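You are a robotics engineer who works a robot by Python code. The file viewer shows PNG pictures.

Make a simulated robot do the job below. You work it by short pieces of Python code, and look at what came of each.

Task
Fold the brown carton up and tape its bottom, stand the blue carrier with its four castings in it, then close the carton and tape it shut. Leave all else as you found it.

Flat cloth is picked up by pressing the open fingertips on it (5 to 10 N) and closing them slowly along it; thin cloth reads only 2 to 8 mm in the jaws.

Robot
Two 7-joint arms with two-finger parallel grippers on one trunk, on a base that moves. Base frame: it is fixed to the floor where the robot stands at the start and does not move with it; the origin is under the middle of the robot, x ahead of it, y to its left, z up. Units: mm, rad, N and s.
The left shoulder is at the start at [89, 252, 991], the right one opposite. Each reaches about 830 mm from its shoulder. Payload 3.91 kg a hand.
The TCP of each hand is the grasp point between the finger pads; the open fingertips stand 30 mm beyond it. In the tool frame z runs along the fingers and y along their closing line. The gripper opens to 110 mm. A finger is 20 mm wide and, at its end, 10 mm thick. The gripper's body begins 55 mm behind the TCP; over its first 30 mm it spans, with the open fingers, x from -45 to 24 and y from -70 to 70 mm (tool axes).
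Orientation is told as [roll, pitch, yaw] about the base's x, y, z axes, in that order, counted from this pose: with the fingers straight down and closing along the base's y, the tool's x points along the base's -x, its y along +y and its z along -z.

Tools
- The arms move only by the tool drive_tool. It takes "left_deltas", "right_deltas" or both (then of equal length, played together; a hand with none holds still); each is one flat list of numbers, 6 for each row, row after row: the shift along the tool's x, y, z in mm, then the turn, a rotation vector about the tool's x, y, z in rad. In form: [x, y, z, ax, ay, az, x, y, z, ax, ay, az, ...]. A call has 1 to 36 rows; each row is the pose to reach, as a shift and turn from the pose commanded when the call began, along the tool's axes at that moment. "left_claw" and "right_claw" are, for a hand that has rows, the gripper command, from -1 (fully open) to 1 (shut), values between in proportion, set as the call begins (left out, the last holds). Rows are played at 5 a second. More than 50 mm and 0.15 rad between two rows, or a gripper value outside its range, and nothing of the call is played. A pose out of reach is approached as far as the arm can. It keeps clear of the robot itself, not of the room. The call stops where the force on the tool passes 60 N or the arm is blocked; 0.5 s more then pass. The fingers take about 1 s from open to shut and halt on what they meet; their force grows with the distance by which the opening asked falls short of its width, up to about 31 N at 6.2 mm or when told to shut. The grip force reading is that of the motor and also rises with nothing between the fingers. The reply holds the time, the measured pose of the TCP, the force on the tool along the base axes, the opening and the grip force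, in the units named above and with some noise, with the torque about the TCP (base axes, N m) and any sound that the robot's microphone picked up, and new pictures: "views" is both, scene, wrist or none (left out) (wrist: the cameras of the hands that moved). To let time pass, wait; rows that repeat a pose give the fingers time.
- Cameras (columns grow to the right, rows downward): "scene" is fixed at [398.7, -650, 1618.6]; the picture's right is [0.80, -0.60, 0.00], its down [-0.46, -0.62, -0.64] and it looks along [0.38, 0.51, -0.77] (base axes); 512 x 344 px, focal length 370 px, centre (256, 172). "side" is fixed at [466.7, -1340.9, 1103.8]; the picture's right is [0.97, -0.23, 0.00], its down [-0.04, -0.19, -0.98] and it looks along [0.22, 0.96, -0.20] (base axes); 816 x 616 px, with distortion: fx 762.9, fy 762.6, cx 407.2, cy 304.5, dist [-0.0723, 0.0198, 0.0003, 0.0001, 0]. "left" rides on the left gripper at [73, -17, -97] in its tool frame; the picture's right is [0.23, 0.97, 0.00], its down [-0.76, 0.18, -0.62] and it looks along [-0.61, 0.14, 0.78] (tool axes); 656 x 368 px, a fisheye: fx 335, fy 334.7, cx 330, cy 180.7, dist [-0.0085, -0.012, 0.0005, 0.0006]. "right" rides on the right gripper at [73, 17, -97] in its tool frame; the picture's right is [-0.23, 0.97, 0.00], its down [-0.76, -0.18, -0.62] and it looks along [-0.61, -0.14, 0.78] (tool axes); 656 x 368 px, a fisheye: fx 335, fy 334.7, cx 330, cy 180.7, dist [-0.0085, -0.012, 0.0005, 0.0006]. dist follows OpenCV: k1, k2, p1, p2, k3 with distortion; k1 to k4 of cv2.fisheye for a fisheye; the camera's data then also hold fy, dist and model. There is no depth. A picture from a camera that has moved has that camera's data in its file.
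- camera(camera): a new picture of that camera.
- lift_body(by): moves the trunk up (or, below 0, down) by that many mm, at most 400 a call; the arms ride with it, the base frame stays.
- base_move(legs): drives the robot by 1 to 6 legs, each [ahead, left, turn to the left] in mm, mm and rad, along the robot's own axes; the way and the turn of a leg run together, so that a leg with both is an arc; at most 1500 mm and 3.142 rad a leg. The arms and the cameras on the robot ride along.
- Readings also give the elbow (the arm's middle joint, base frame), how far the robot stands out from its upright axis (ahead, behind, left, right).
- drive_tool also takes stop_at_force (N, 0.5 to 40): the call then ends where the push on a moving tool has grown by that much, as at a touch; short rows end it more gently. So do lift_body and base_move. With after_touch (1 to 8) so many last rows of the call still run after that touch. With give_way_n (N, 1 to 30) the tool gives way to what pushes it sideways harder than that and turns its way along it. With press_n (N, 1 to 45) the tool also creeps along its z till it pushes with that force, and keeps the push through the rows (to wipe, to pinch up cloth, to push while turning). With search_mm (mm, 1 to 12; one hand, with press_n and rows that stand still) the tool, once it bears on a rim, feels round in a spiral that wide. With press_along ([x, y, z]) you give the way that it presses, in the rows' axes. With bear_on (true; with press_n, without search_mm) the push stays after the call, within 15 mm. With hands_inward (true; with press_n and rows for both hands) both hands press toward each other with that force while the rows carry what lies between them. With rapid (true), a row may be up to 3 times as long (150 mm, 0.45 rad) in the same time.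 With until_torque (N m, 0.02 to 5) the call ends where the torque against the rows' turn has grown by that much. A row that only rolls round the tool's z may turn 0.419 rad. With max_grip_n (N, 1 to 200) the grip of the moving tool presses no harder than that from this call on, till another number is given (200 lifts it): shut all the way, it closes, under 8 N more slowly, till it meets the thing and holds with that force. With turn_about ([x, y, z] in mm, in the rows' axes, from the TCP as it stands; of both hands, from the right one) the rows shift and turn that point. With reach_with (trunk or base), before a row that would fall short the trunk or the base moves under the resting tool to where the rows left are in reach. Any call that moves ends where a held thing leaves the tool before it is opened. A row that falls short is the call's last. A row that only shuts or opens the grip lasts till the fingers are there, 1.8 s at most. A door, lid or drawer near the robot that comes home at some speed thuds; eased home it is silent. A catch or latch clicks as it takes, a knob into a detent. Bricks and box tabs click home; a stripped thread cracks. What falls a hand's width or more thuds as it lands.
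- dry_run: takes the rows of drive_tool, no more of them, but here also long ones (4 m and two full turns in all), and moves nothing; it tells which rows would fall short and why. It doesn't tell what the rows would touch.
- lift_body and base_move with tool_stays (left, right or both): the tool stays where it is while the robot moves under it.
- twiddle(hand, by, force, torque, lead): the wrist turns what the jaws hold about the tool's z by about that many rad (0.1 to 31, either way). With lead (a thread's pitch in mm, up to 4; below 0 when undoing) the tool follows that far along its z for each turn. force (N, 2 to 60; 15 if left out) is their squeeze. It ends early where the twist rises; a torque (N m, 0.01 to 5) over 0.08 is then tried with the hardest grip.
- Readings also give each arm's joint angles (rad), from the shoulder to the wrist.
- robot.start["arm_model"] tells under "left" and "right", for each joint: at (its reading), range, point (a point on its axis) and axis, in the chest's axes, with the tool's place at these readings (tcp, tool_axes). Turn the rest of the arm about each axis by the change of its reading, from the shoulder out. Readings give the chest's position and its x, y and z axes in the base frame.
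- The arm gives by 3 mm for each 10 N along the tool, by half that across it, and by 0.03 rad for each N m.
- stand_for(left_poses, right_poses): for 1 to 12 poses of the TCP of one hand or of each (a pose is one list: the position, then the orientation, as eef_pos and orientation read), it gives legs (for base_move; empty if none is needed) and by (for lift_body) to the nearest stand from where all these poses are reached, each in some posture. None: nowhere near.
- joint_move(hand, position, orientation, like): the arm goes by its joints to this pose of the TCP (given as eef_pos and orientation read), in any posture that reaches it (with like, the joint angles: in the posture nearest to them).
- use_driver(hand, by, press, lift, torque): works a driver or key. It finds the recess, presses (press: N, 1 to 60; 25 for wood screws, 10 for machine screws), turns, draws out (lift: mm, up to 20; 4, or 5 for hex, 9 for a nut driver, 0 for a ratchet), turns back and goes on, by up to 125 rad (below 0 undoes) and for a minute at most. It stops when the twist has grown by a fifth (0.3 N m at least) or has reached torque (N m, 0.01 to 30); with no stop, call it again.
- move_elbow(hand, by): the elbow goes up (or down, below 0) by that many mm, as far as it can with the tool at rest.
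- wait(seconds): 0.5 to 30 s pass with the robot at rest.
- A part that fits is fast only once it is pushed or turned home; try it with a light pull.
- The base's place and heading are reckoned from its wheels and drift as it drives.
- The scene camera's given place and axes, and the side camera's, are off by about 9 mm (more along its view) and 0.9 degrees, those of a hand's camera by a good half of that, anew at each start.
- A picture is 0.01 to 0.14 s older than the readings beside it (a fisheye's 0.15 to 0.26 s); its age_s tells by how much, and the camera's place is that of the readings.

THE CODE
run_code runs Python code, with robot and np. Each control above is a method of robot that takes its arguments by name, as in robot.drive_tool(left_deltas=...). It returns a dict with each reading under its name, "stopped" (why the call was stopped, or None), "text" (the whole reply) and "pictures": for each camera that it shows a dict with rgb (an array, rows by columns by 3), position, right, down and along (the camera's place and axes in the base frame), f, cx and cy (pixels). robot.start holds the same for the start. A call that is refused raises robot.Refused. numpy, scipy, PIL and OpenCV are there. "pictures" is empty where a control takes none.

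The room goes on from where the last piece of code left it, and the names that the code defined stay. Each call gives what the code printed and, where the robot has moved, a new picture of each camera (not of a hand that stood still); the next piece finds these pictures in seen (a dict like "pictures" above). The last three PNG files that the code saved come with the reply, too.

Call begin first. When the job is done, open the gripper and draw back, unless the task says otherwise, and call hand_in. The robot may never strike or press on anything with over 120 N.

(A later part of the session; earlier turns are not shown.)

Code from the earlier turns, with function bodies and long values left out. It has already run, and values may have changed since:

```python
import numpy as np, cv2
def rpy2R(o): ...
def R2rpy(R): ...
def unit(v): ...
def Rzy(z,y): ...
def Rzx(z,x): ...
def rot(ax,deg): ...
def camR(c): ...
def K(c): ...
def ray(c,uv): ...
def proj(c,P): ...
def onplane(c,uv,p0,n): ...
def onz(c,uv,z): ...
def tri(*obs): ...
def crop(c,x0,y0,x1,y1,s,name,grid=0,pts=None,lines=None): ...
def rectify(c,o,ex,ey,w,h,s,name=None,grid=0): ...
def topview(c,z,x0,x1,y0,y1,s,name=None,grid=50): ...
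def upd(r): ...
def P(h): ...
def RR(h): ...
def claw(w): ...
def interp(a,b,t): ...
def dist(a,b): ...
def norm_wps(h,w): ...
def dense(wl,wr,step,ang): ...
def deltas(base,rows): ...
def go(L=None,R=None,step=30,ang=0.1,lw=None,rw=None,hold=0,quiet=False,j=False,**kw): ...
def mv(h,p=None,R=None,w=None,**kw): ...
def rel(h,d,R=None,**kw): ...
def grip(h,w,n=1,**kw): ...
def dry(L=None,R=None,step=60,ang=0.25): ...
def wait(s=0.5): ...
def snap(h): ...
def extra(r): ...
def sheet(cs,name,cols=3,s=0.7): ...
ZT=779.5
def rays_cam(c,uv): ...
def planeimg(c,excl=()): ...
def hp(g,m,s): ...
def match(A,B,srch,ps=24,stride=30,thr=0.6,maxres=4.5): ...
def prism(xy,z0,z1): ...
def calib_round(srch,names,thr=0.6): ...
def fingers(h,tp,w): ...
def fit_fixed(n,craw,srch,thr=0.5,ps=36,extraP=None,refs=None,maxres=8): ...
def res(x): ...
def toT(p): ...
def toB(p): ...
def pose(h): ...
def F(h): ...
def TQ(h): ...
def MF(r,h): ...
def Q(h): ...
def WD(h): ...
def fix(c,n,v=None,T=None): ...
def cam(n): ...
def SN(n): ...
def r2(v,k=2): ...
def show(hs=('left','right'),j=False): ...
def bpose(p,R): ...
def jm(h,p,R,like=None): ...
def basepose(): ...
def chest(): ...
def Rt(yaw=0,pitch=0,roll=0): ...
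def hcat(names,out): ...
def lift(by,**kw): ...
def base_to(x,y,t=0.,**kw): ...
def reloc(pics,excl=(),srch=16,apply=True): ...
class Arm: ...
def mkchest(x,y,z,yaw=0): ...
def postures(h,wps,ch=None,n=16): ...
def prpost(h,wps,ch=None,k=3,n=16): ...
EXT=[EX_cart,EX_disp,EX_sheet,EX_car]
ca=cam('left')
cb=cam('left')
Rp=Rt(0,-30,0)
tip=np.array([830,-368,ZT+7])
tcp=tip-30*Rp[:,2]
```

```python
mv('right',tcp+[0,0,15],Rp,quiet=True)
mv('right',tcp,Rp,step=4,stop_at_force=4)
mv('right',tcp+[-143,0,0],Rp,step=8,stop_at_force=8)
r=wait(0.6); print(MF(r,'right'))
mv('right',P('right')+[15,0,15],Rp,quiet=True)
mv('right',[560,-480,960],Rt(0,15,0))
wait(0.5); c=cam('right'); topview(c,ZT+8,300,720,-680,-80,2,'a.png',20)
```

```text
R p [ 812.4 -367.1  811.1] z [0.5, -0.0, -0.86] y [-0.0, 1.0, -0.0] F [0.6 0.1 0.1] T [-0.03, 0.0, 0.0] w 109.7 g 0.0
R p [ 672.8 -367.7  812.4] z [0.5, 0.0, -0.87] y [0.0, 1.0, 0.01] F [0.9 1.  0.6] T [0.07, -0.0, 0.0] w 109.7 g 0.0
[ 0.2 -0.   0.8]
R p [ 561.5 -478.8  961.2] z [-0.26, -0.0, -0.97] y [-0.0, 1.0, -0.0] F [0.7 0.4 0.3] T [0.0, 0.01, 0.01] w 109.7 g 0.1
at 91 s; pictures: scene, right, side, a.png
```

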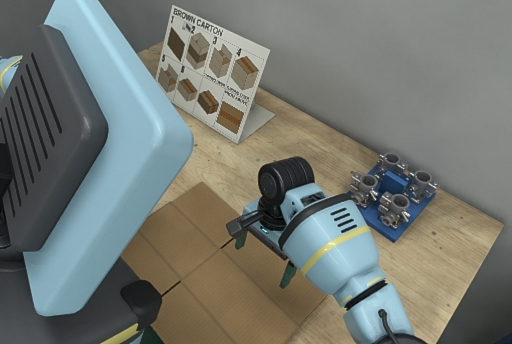

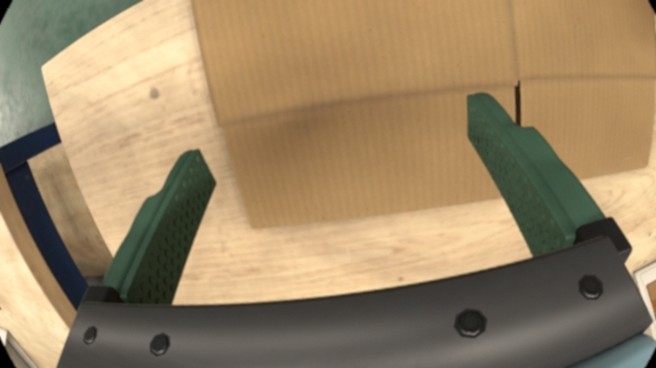

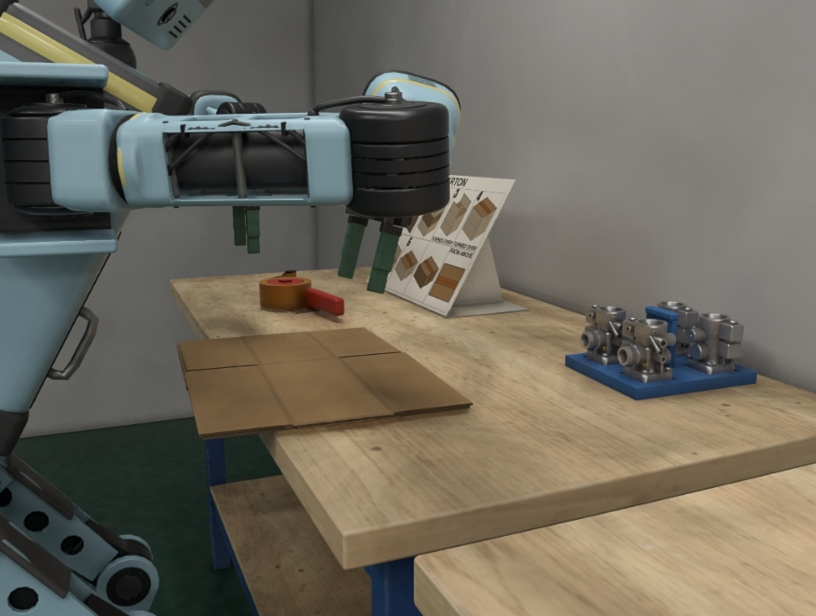

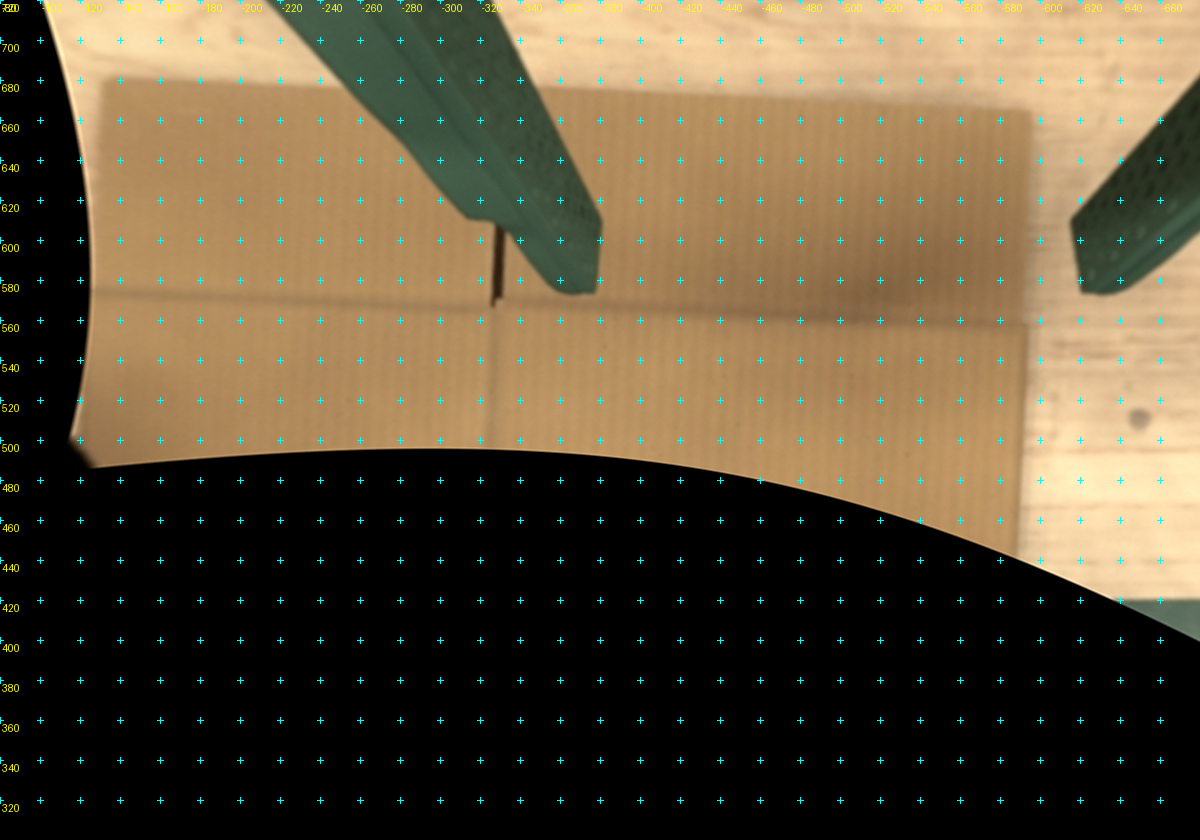

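```python
def gripR(h,yaw,inner):
    s=-1 if h=='left' else 1
    z=np.array([np.cos(np.radians(yaw)),s*np.sin(np.radians(yaw)),0])
    up=(-1 if h=='left' else 1)*(1 if inner else -1)
    return Rzy(z,[0,0,up])
def seq(h,yaw,inner,fin=(600,-300)):
    R=gripR(h,yaw,inner); out=[]
    p0=np.array([378,-225,781.]) if h=='left' else np.array([372,-480,792.])
    for ph in (0,45,90,125,90):
        a=np.radians(ph); out.append((p0+([0,206*(1-np.cos(a)),206*np.sin(a)] if h=='right' else 0),R))
    p1=out[-1][0]; c0=np.array([510,-252,884.]); c1=np.array([fin[0],fin[1],780+164.])
    for t in (0.33,0.66,1):
        Ry=rot([0,1,0],90*t); c=c0+(c1-c0)*t+[0,0,70*np.sin(np.pi*t)]
        out.append((c+Ry@(p1-c0),Ry@R))
    return out
for bx,cz in ((-40,1200),(40,1250)):
  for yaw in (35,):
    for inner in (True,False):
        print('base',bx,'chest',cz,'yaw',yaw,'inner',inner)
        for h in ('left','right'): prpost(h,seq(h,yaw,inner),mkchest(bx,-330,cz),k=2,n=10)
```

```text
base -40 chest 1200 yaw 35 inner True
left err 0 margin 0.12 (j4) q0 [0.37, 0.59, -0.88, 1.71, -2.11, -0.39, -2.18] el [ 26.  88. 903.] qN [1.41, 0.25, -0.57, 1.55, -1.85, 1.8, -0.61] el [ 301.  -12. 1048.]
left err 0 margin 0.09 (j6) q0 [0.41, 0.62, -0.95, 1.71, 1.13, 0.44, 0.9] el [ 37.  95. 909.] qN [1.38, 0.21, -0.51, 1.55, 1.24, -1.86, 2.51] el [ 299.  -24. 1040.]
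right err 107 margin 0.01 (j2) q0 [0.38, 0.74, -0.91, 1.77, 1.08, 0.46, 1.01] el [  28. -789.  932.] qN [1.96, -0.2, -0.43, 0.09, 0.93, -1.49, 1.83] el [ 330. -502. 1225.]
right err 108 margin 0.00 (j2) q0 [0.35, 0.73, -0.88, 1.77, -2.11, -0.43, -2.1] el [  22. -786.  929.] qN [1.96, -0.2, -0.64, 0.09, -1.99, 1.48, -1.32] el [ 329. -499. 1222.]
base -40 chest 1200 yaw 35 inner False
left err 0 margin 0.12 (j4) q0 [0.22, 0.45, -0.63, 1.71, 0.41, 0.25, -1.7] el [-14.  52. 886.] qN [1.41, 0.25, -0.58, 1.55, 1.3, -1.8, -0.61] el [ 301.  -10. 1049.]
left err 0 margin 0.12 (j4) q0 [0.07, 0.15, -0.26, 1.71, -1.0, 0.38, -0.54] el [-63. -36. 869.] qN [1.71, 0.5, -1.11, 1.55, 1.69, -1.4, -0.58] el [ 306.   59. 1136.]
right err 105 margin 0.06 (j4) q0 [0.02, 0.2, -0.16, 1.77, -1.05, 0.44, -0.42] el [ -76. -645.  875.] qN [1.96, -0.19, -0.79, 0.09, 1.31, -1.48, -1.32] el [ 329. -497. 1219.]
right err 105 margin 0.06 (j4) q0 [0.39, 0.75, -0.93, 1.77, -2.04, -0.47, 1.0] el [  31. -791.  933.] qN [1.96, -0.19, -0.78, 0.09, 1.3, -1.48, -1.32] el [ 329. -497. 1219.]
base 40 chest 1250 yaw 35 inner True
left err 0 margin 0.01 (j3) q0 [0.26, 0.62, -1.08, 1.61, -2.14, -0.64, -2.17] el [ 81.  94. 958.] qN [2.44, 0.45, -2.39, 1.86, -0.49, 0.5, -1.02] el [ 344.   47. 1396.]
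left err 133 margin 0.00 (j3) q0 [-0.16, 0.02, -0.14, 1.61, 2.21, -0.61, -0.78] el [-44. -74. 932.] qN [2.39, 0.5, -2.31, 1.86, 2.49, -0.55, 2.25] el [ 346.   61. 1380.]
right err 20 margin 0.01 (j3) q0 [0.24, 0.74, -1.06, 1.67, -2.15, -0.67, -2.1] el [  75. -788.  981.] qN [1.9, -0.18, -2.3, 0.16, -0.22, 1.35, -1.37] el [ 398. -502. 1239.]
right err 308 margin 0.00 (j2) q0 [0.25, 0.75, -1.08, 1.67, 1.0, 0.68, 1.03] el [  77. -789.  982.] qN [1.68, -0.4, 0.92, 0.56, 2.79, 1.7, -1.48] el [ 388. -474. 1207.]
base 40 chest 1250 yaw 35 inner False
left err 0 margin 0.02 (j4) q0 [0.24, 0.61, -1.05, 1.61, 0.97, 0.63, -2.15] el [ 76.  91. 956.] qN [1.07, 0.26, -0.51, 1.86, 1.2, -1.85, -0.53] el [ 322.   -7. 1032.]
left err 0 margin 0.02 (j4) q0 [0.02, 0.45, -0.67, 1.61, 0.37, 0.45, -1.74] el [ 16.  49. 941.] qN [1.08, 0.27, -0.52, 1.86, 1.21, -1.83, -0.52] el [ 323.   -2. 1035.]
right err 20 margin 0.04 (j2) q0 [-0.02, 0.56, -0.64, 1.67, 0.4, 0.48, -1.69] el [   9. -745.  960.] qN [1.77, -0.2, -0.42, 0.16, 0.97, -1.47, -1.31] el [ 398. -503. 1243.]
right err 20 margin 0.13 (j4) q0 [0.29, 0.76, -1.14, 1.67, -2.08, -0.71, 1.0] el [  87. -792.  985.] qN [1.78, -0.19, -0.67, 0.16, 1.22, -1.45, -1.3] el [ 398. -502. 1242.]
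at 91 s; pictures: none, as the robot has not moved
```

```python
lift(60)
base_to(-30,-330,0)
wait(0.5); reloc([cam('left'),cam('right')],[prism([(330,-110),(700,-115),(680,-610),(320,-600)],780,800)]+EXT[1:])
RgR=gripR('right',15,False); RgL=gripR('left',25,True)
res=prpost('right',[([290,-430,830],RgR),([372,-480,792],RgR),([372,-420,938],RgR),([372,-274,998],RgR),([372,-170,970],RgR)],k=4)
dry(R=[([330,-480,930],Rt(0,-20,0)),([280,-430,830],RgR)])
```

```text
chest [ 180.4 -332.  1166.5] pitch 24.8 travel [-421.0, 94.0] out [524.0, 283.0, 616.0, 483.0]
base [-27.94, -329.018, -0.003] out [524.0, 282.0, 616.0, 484.0]
reloc n 127 inl 0.91 shift [-1.7  0.6] yaw deg 0.2 at [529.5  54.8] spread [ 83.9 414.1]
right err 0 margin 0.13 (j4) q0 [-0.1, 0.41, -0.69, 2.18, -1.72, -0.52, 0.1] el [-108. -696.  876.] qN [0.58, -0.22, -1.17, 1.83, -1.17, -1.04, -0.61] el [  89. -483.  843.]
right err 0 margin 0.13 (j4) q0 [0.34, 0.68, -1.21, 2.18, -1.48, -1.02, 0.08] el [  15. -770.  881.] qN [0.75, -0.16, -1.29, 1.83, -1.08, -1.22, -0.52] el [ 141. -501.  852.]
right err 0 margin 0.12 (j2) q0 [-0.36, -0.09, -0.29, 2.18, -0.7, 0.17, -1.15] el [-186. -544.  906.] qN [0.43, -0.29, -1.08, 1.83, -1.25, -0.89, -0.68] el [  46. -463.  845.]
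right err 0 margin 0.03 (j2) q0 [-0.32, 0.03, -0.37, 2.18, 0.22, 0.13, -2.02] el [-177. -581.  896.] qN [0.32, -0.35, -1.01, 1.83, -1.3, -0.76, -0.74] el [  13. -445.  853.]
right hand would fall short: row 4, 5, 6, 7, 8, 9, 10, 11, 12 (row 4: joint 4 at its end (1 is at the shoulder); short by 7.0 mm and 0.122 rad; another posture of the arm reaches the last pose; with reach_with the robot looks for a place from which the rows are in reach)
at 95 s; pictures: scene, right, left, side
```

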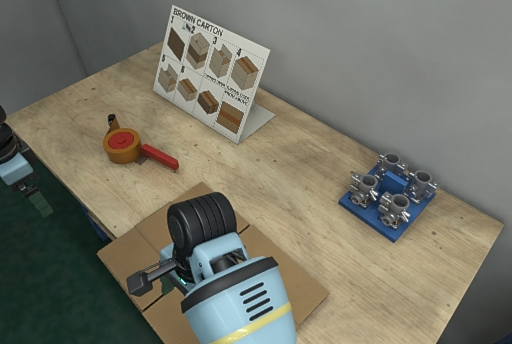

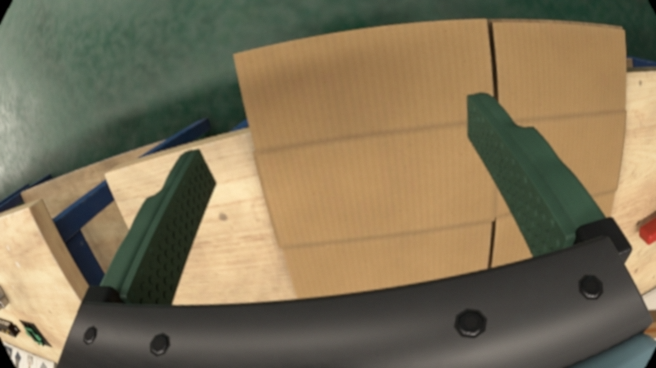

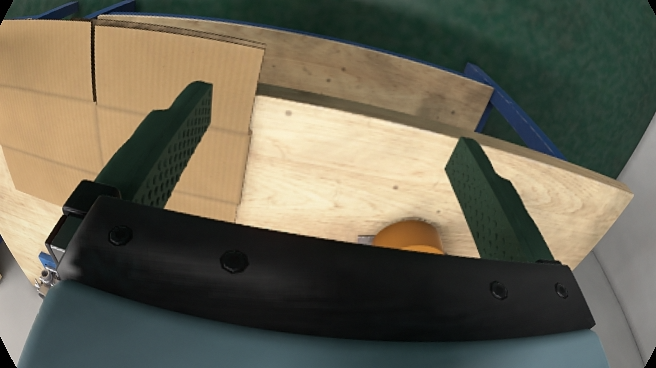

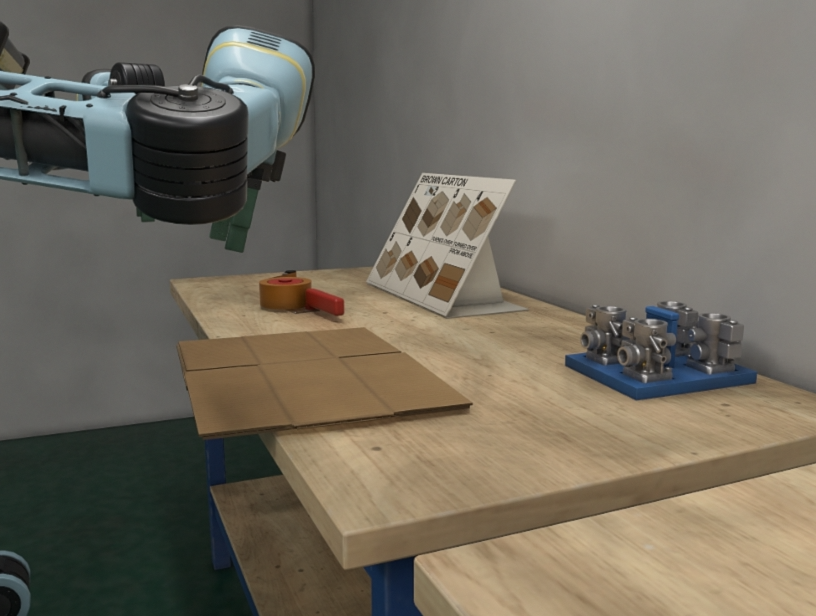

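```python
c=SN('right'); c2=SN('left')
for nm,uv,z in (('NR',(234,54),791),('slotN',(490.5,19),792),('NL',(624,29),786),('NRh',(255,151),792),('slotN_in',(494.5,118),793)): print(nm,onz(c,uv,z))
print(onz(c2,(265,46),786), onz(c2,(94,21),792),'table edge',onz(c2,(258,94),ZT),onz(c2,(450,132),ZT),onz(c,(106,174),ZT),onz(c,(246,130),ZT))
dry(R=[([470,-560,920],RgR),([380,-520,890],RgR),([290,-450,850],RgR),([290,-430,830],RgR)])
dry(R=[([470,-560,920],gripR('right',15,True)),([380,-520,890],None),([290,-450,850],None),([290,-430,830],None)])
```

```text
NR [ 329.8 -579.1  791. ]
slotN [ 342.2 -320.3  792. ]
NL [ 354.5 -116.1  786. ]
NRh [ 434.5 -585.2  792. ]
slotN_in [ 445.  -329.6  793. ]
[ 352.4 -115.1  786. ] [ 341.7 -321.8  792. ] table edge [ 410.8 -115.2  779.5] [403.5 113.7 779.5] [ 420.4 -819.5  779.5] [ 412.4 -593.   779.5]
every row is in reach
right hand would fall short: row 14, 15 (row 14: the arm would meet the robot's body; short by 26.0 mm and 0.0 rad; the last pose is in reach with the trunk moved by -50.0 mm; with reach_with the robot looks for a place from which the rows are in reach)
at 95 s; pictures: scene, side
```

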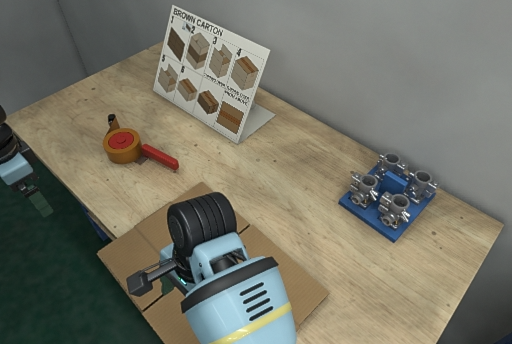

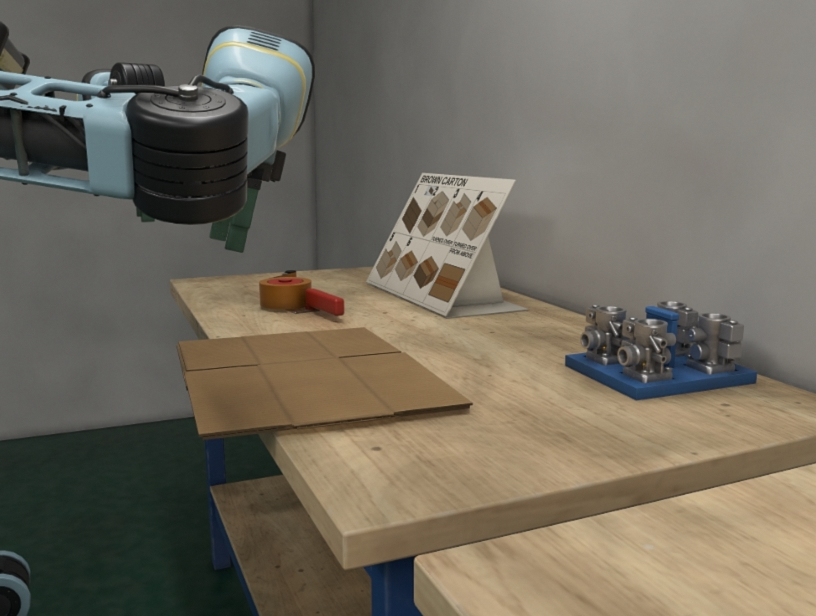

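```python
mv('right',[([470,-560,920],RgR),([380,-520,890],RgR),([285,-450,850],RgR),([280,-420,812],RgR)],w=60,j=True)
wait(0.5); c=cam('right'); print(c['position'])
e_dir=unit([330-353.5,-579+115.5,0]); EN=np.array([353.5,-115.5,0])
rectify(c,EN+e_dir*120+[0,0,820],e_dir,[0,0,-1],330,70,4,'a.png',10)
```

```text
R p [ 280.4 -419.5  811.5] z [0.97, 0.26, 0.0] y [-0.0, 0.0, -1.0] F [-0.1  0.4  1.2] T [-0.03, 0.04, 0.02] w 60.4 g 0.0 q [1.03, 0.6, -2.04, 2.11, -1.25, -1.63, 0.24] el [ 184.  -748.1  909.1]
[ 218.1 -507.8  795.8]
at 103 s; pictures: scene, right, side, a.png
```

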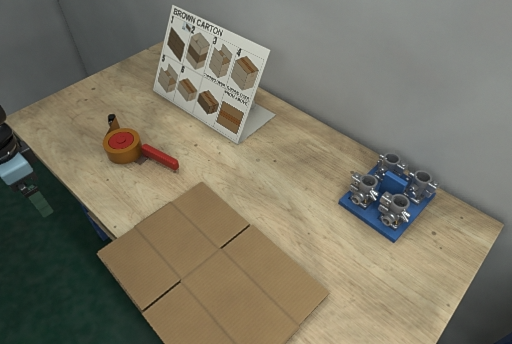

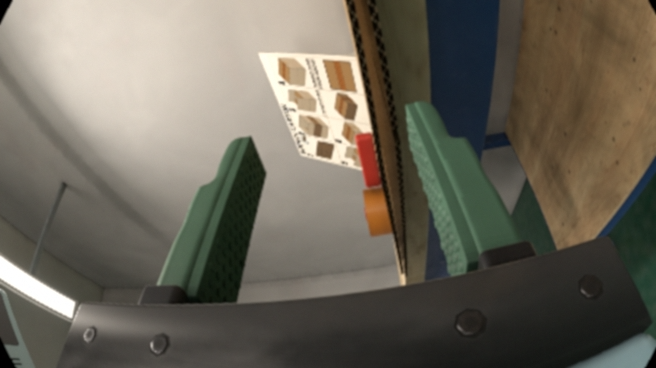

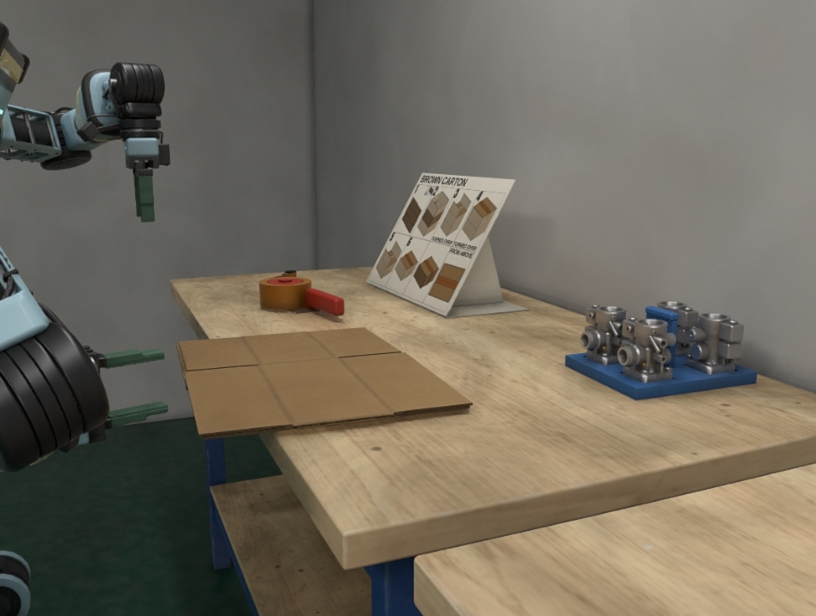

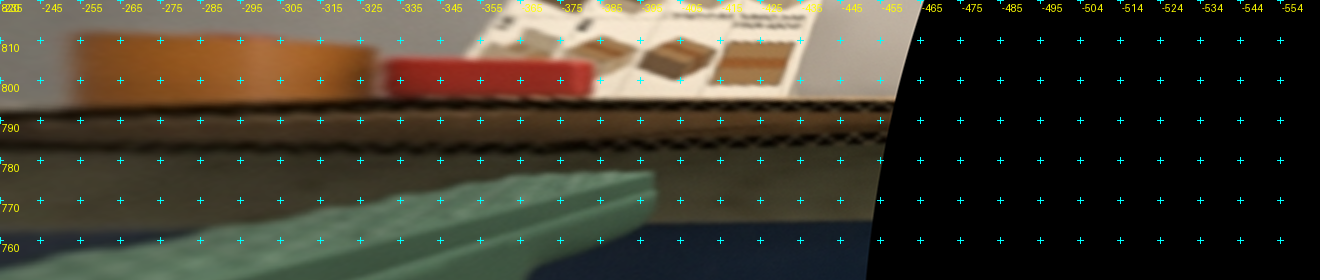

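```python
Rb=Rt(-2.9,-33,0)
nrm=np.array([-e_dir[1],e_dir[0],0]); print(nrm)
far=EN+e_dir*195+nrm*327.5
tipb=far+nrm*28+[0,0,ZT+8.5]; tcpb=tipb-30*Rb[:,2]; print(tipb,tcpb)
r=dry(L=[([520,-200,950],Rb),(tcpb+[0,0,60],Rb),(tcpb,Rb)])
prpost('left',[(tcpb,Rb)],k=2)
```

```text
[ 1.  -0.1  0. ]
[ 698.7 -328.3  788. ] [ 682.4 -327.4  813.2]
every row is in reach
left err 0 margin 0.29 (j2) q0 [1.62, -0.11, -1.37, 0.61, 0.72, -0.97, 0.84] el [ 336. -144. 1039.] qN [1.62, -0.11, -1.37, 0.61, 0.72, -0.97, 0.84] el [ 336. -144. 1039.]
left err 0 margin 0.29 (j2) q0 [1.75, -0.11, -1.79, 0.61, -2.05, 0.85, -2.19] el [ 346. -144. 1068.] qN [1.75, -0.11, -1.79, 0.61, -2.05, 0.85, -2.19] el [ 346. -144. 1068.]
at 103 s; pictures: scene, side
```

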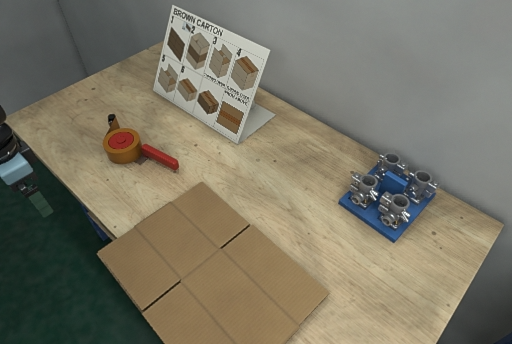

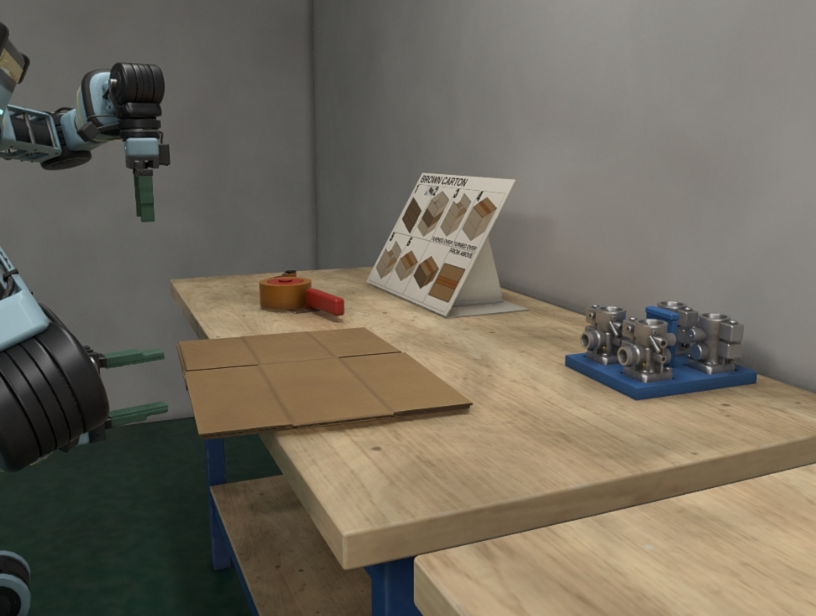

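```python
mv('left',[([520,-200,950],Rb),(tcpb+[0,0,50],Rb),(tcpb+[0,0,12],Rb)],quiet=True)
mv('left',tcpb,Rb,step=4,stop_at_force=4,quiet=True)
mv('left',tcpb-nrm*12,Rb,step=3,stop_at_force=4,j=True)
def tcp_for(pt,R,off): return np.array(pt,float)-R@np.array(off,float)
Rw=rot([0,0,1],10)@rot([0,1,0],25)@gripR('right',0,False)
Pe=EN+e_dir*243+[0,0,789]; print(Pe)
mv('right',tcp_for(Pe-nrm*10,Rw,[0,15,30]),Rw,w=30,step=15,hold=2)
mv('right',tcp_for(Pe-nrm*6,Rw,[0,15,30]),Rw,hold=2,j=True)
wait(0.5); c=cam('right'); p,R=pose('right'); print(p+R@[0,WD('right')/2,30])
crop(c,290,30,450,200,5,'a.png',pts=[Pe,Pe+[0,0,3],Pe-[0,0,4],p+R@[10,WD('right')/2,30],p+R@[-10,WD('right')/2,30]])
```

```text
L p [ 671.3 -327.3  812.9] z [0.55, -0.03, -0.84] y [0.05, 1.0, 0.0] F [1.4 0.5 2.2] T [-0.15, 0.01, 0.08] w 109.9 g 0.0 q [1.61, -0.06, -1.4, 0.74, -2.44, 1.0, -2.23] el [ 334.9 -123.7 1032.5]
[ 341.2 -358.2  789. ]
R p [ 310.  -360.6  817.1] z [0.89, 0.16, -0.42] y [-0.41, -0.07, -0.91] F [ 0.1 -0.1  0.3] T [0.01, 0.02, 0.0] w 30.1 g 0.1
R p [ 315.3 -362.7  815.3] z [0.89, 0.15, -0.42] y [-0.42, -0.08, -0.91] F [ 0.4 -0.6  0.4] T [-0.01, -0.02, 0.0] w 30.1 g 0.1 q [1.05, 0.43, -1.76, 2.2, -0.61, -1.68, -0.04] el [ 209.5 -695.6  899.3]
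[ 335.8 -359.4  789.1]
at 113 s; pictures: scene, right, left, side, a.png
```

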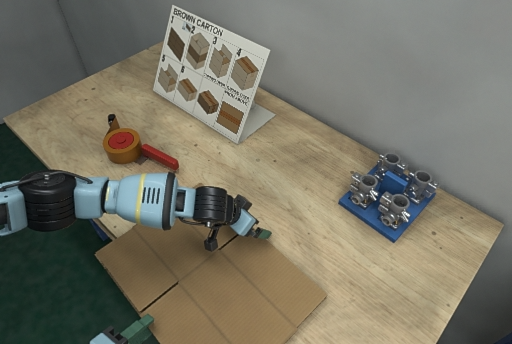

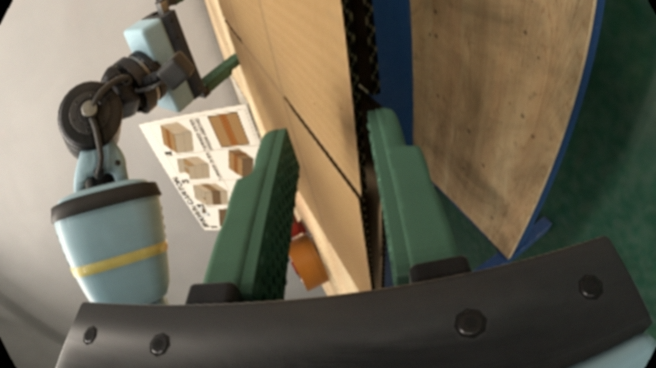

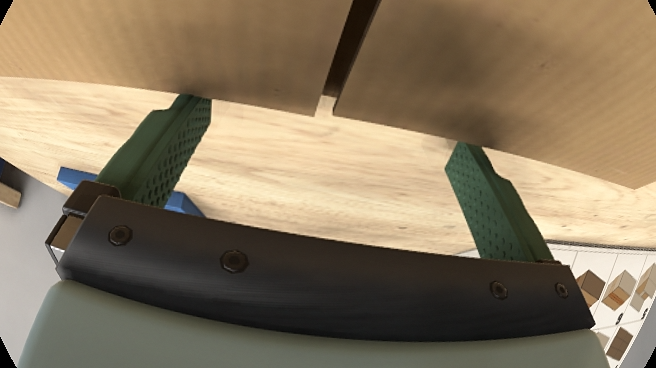

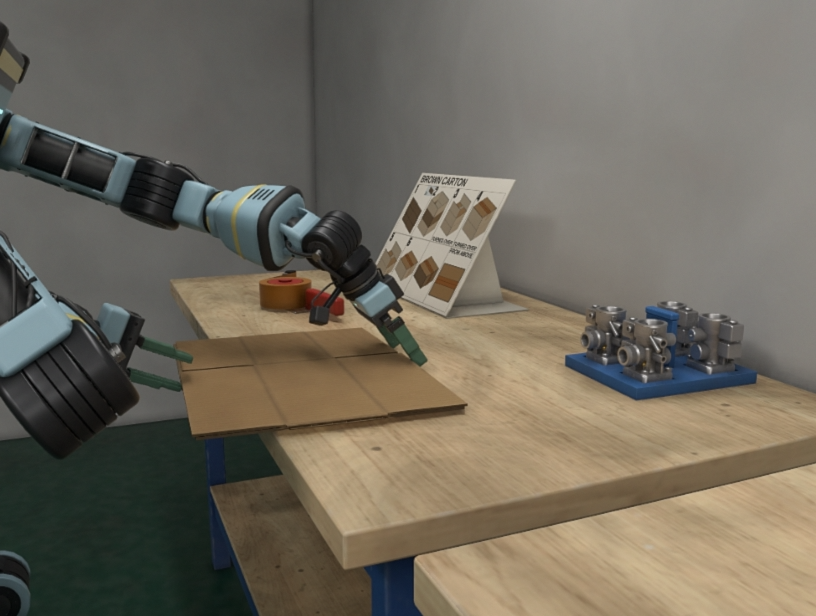

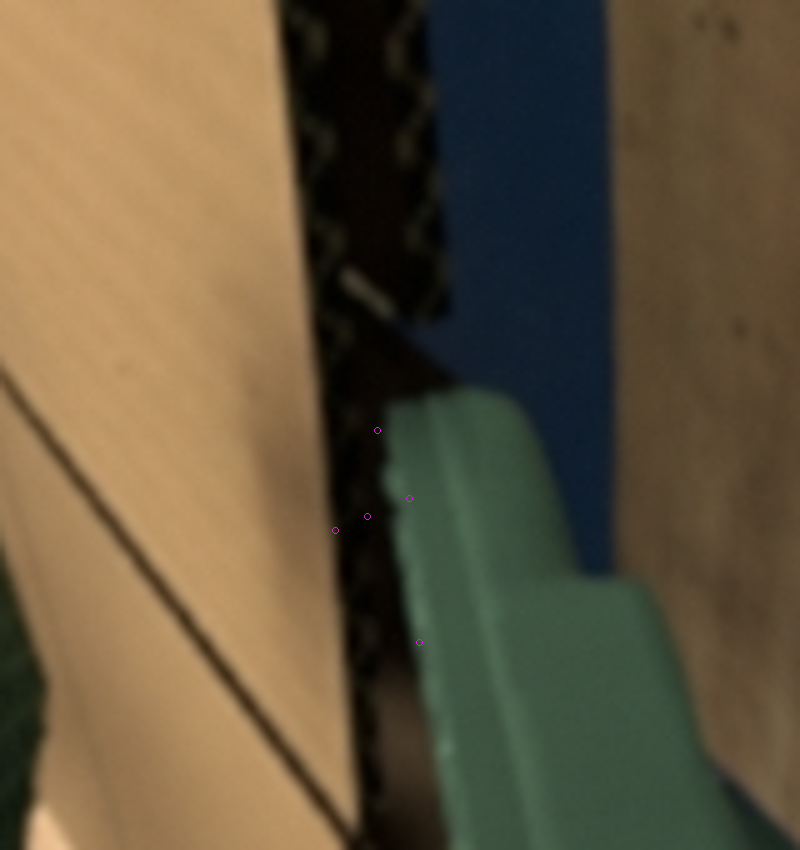

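```python
crop(SN('side'),120,320,240,450,6,'t1.png')
cc=dict(c); cc['rgb']=(255*(np.asarray(c['rgb'])/255.)**0.5).astype(np.uint8)
crop(cc,310,0,450,300,2.6,'t2.png'); hcat(['t1.png','t2.png'],'a.png')
r=wait(1); print(MF(r,'left'),MF(r,'right'))
```

```text
[1.3 0.2 1.6] [0.1 0.1 0.1]
at 114 s; pictures: scene, side, a.png
```

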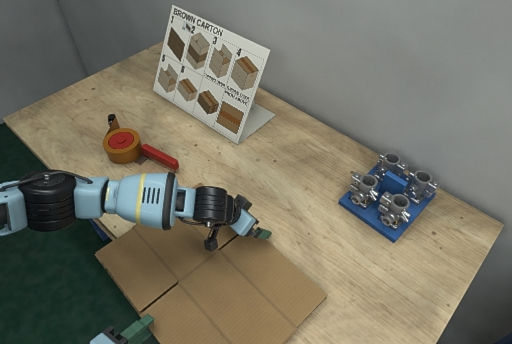

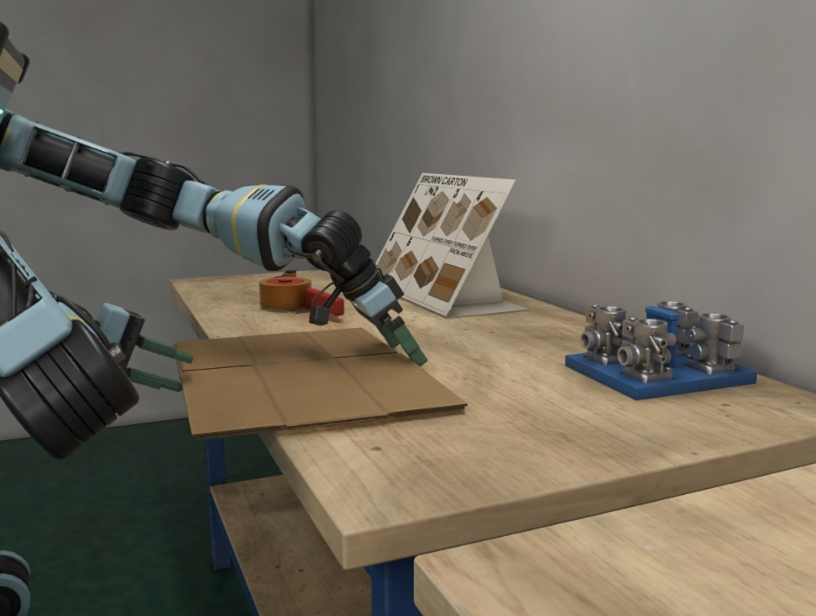

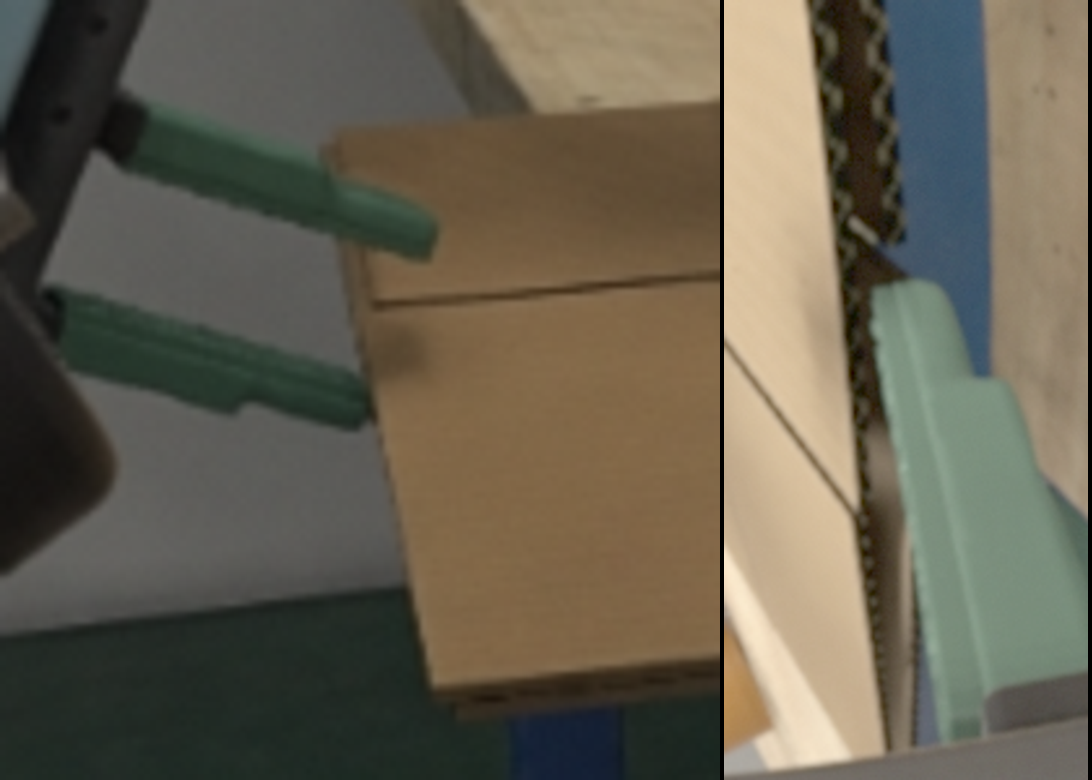

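```python
def pt(h,off): p,R=pose(h); return p+R@np.array(off,float)
p0=pt('right',[0,15,30])
for dx,dz in ((3,0),(6,1.5),(10,4),(15,7)):
    r=mv('right',tcp_for(p0+nrm*dx+[0,0,dz],Rw,[0,15,30]),Rw,step=1.5,stop_at_force=6,quiet=True); r=wait(0.6); print(dx,dz,pt('right',[0,15,30]),MF(r,'right'),MF(r,'left'))
    if abs(MF(r,'right')[0])>5: break
c=cam('right'); cc=dict(c); cc['rgb']=(255*(np.asarray(c['rgb'])/255.)**0.5).astype(np.uint8)
crop(SN('side'),120,320,240,450,6,'t1.png'); crop(cam('side'),120,320,240,450,6,'t1.png'); crop(cc,290,0,450,300,2.6,'t2.png'); hcat(['t1.png','t2.png'],'a.png')
```

```text
3 0 [ 337.1 -359.8  789.8] [-3.3 -0.   0.3] [ 2.1 -0.2  1.2]
6 1.5 [ 340.9 -358.6  788.8] [-6.3  0.3  0.2] [ 5.9 -0.3  0.9]
at 117 s; pictures: scene, right, side, a.png
```

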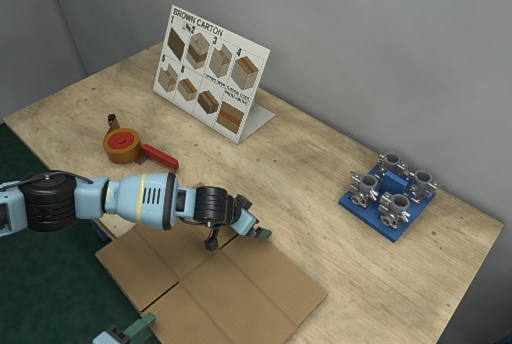

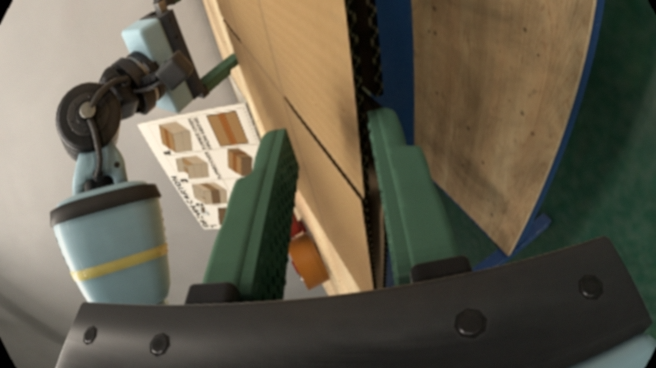

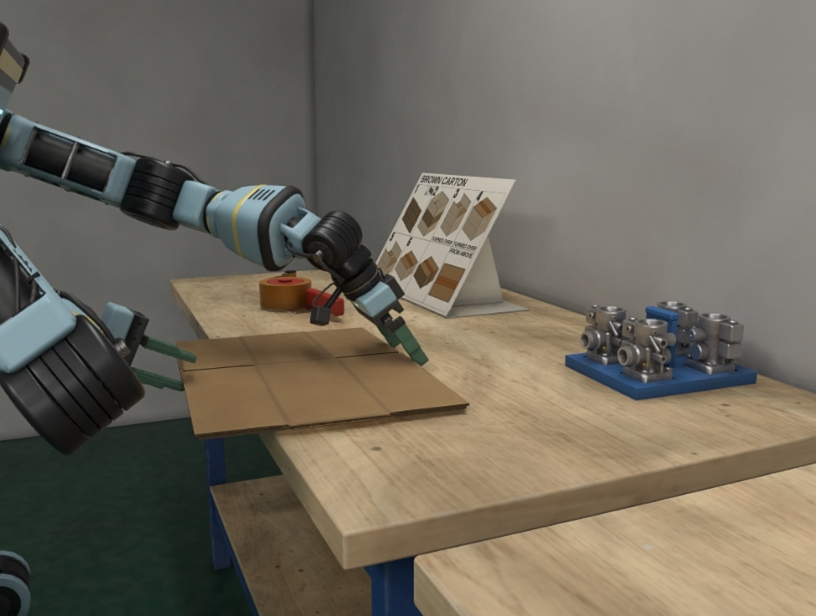

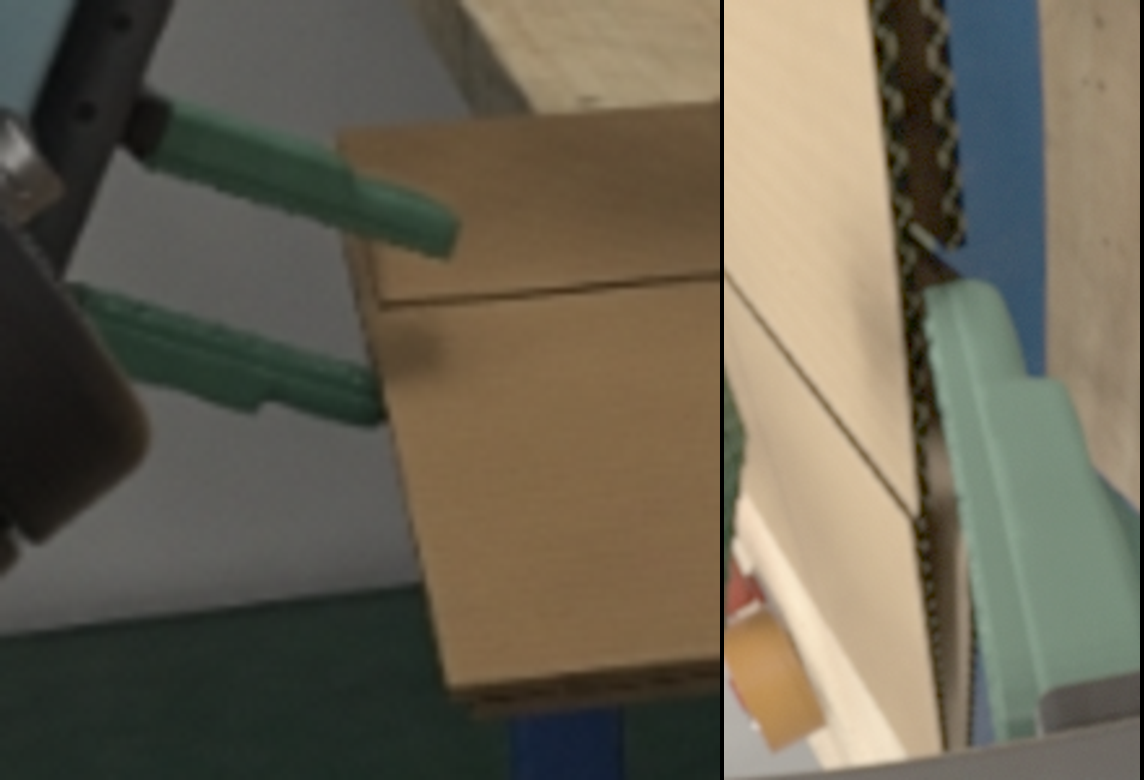

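```python
def nudge(h,d,n=2,**kw):
    # shift of the commanded pose, in table axes
    R=RR(h); v=R.T@np.array(d,float); rows=[]
    for k in range(n): rows+=list(v*(k+1)/n)+[0,0,0]
    r=upd(robot.drive_tool(**{h+'_deltas':[float(x) for x in rows]},**kw)); e=extra(r)
    if e: print('  >>',e)
    return r
def gam(c,g=0.5): cc=dict(c); cc['rgb']=(255*(np.asarray(c['rgb'])/255.)**g).astype(np.uint8); return cc
for k in range(6):
    nudge('right',-nrm*1.2); r=wait(0.8); f=MF(r,'right'); print(pt('right',[0,15,30]),f,MF(r,'left'))
    if f[0]>-1.0: break
crop(gam(cam('right')),290,0,450,300,2.6,'t1.png')
nudge('right',[0,0,6],4); r=wait(0.8); print(pt('right',[0,15,30]),MF(r,'right'),MF(r,'left'))
crop(gam(cam('right')),290,0,450,300,2.6,'t2.png'); crop(cam('side'),120,320,240,450,6,'t3.png'); hcat(['t1.png','t2.png','t3.png'],'a.png')
```

```text
[ 340.7 -358.2  788.6] [-5.5 -0.2  0.6] [ 5.7 -0.3  1. ]
[ 339.6 -358.7  788.8] [-3.5  0.5  0.2] [5.2 0.1 1. ]
[ 338.3 -358.8  789.7] [-2.6  0.2  0.2] [ 3.7 -0.1  1.5]
[ 337.8 -358.7  788.8] [-0.9  0.1 -0.1] [2.6 0.1 1.5]
[ 337.6 -359.6  794. ] [-0.4  0.1 -0.6] [1.9 0.3 2. ]
at 125 s; pictures: scene, right, side, a.png
```

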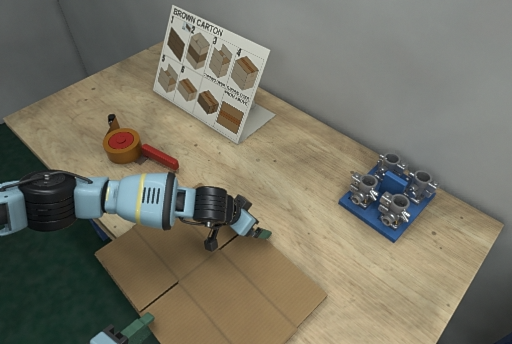

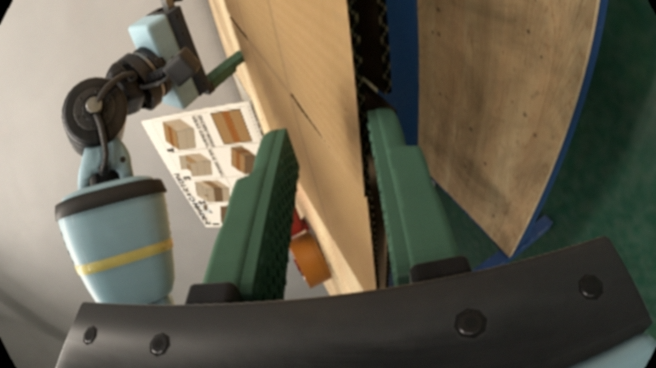

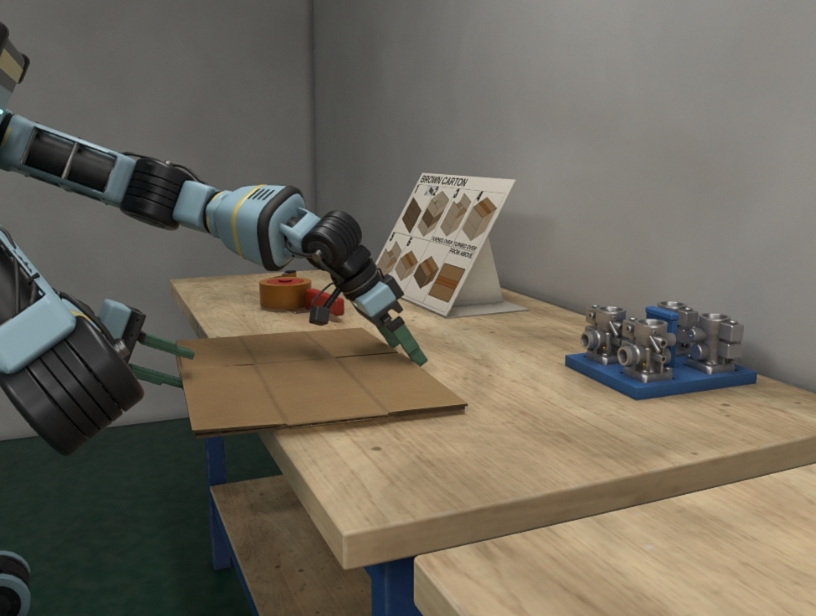

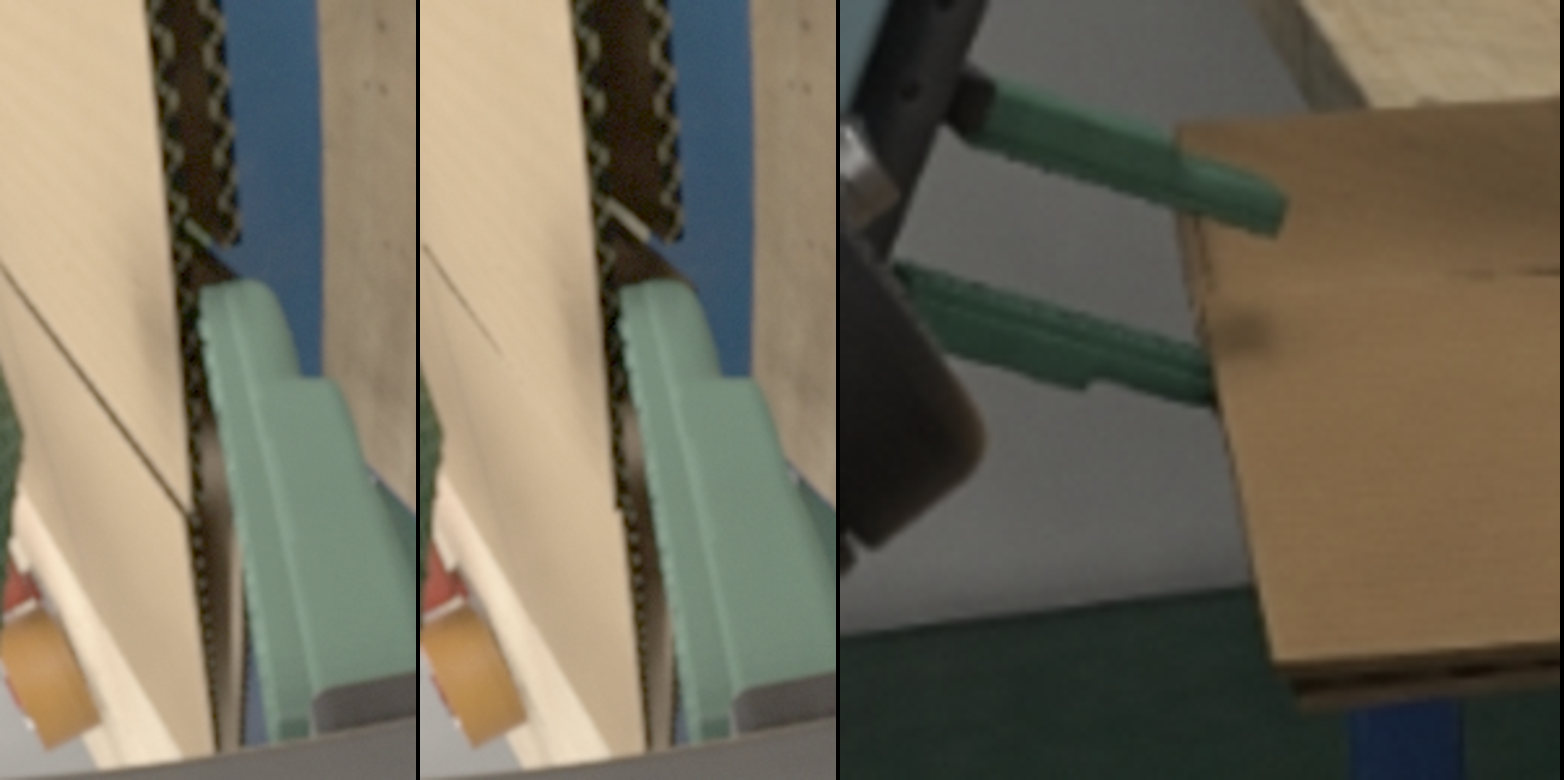

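```python
for d in ([0,0,6],[3,0,2],[4,0,1],[6,0,0]):
    nudge('right',d,4); r=wait(0.8); f=MF(r,'right'); print(pt('right',[0,15,30]),f,MF(r,'left'))
    if f[0]<-4: break
crop(gam(cam('right')),290,0,450,300,2.6,'t2.png'); crop(cam('side'),120,320,320,450,6,'t3.png'); hcat(['t2.png','t3.png'],'a.png')
```

```text
[ 338.5 -358.2  801.5] [-1.7 -0.  -0.9] [ 1.8 -0.5  1.5]
[ 340.6 -359.1  802.1] [-4.3  0.3 -0.2] [ 3.2 -0.5  1.8]
at 128 s; pictures: scene, right, side, a.png
```

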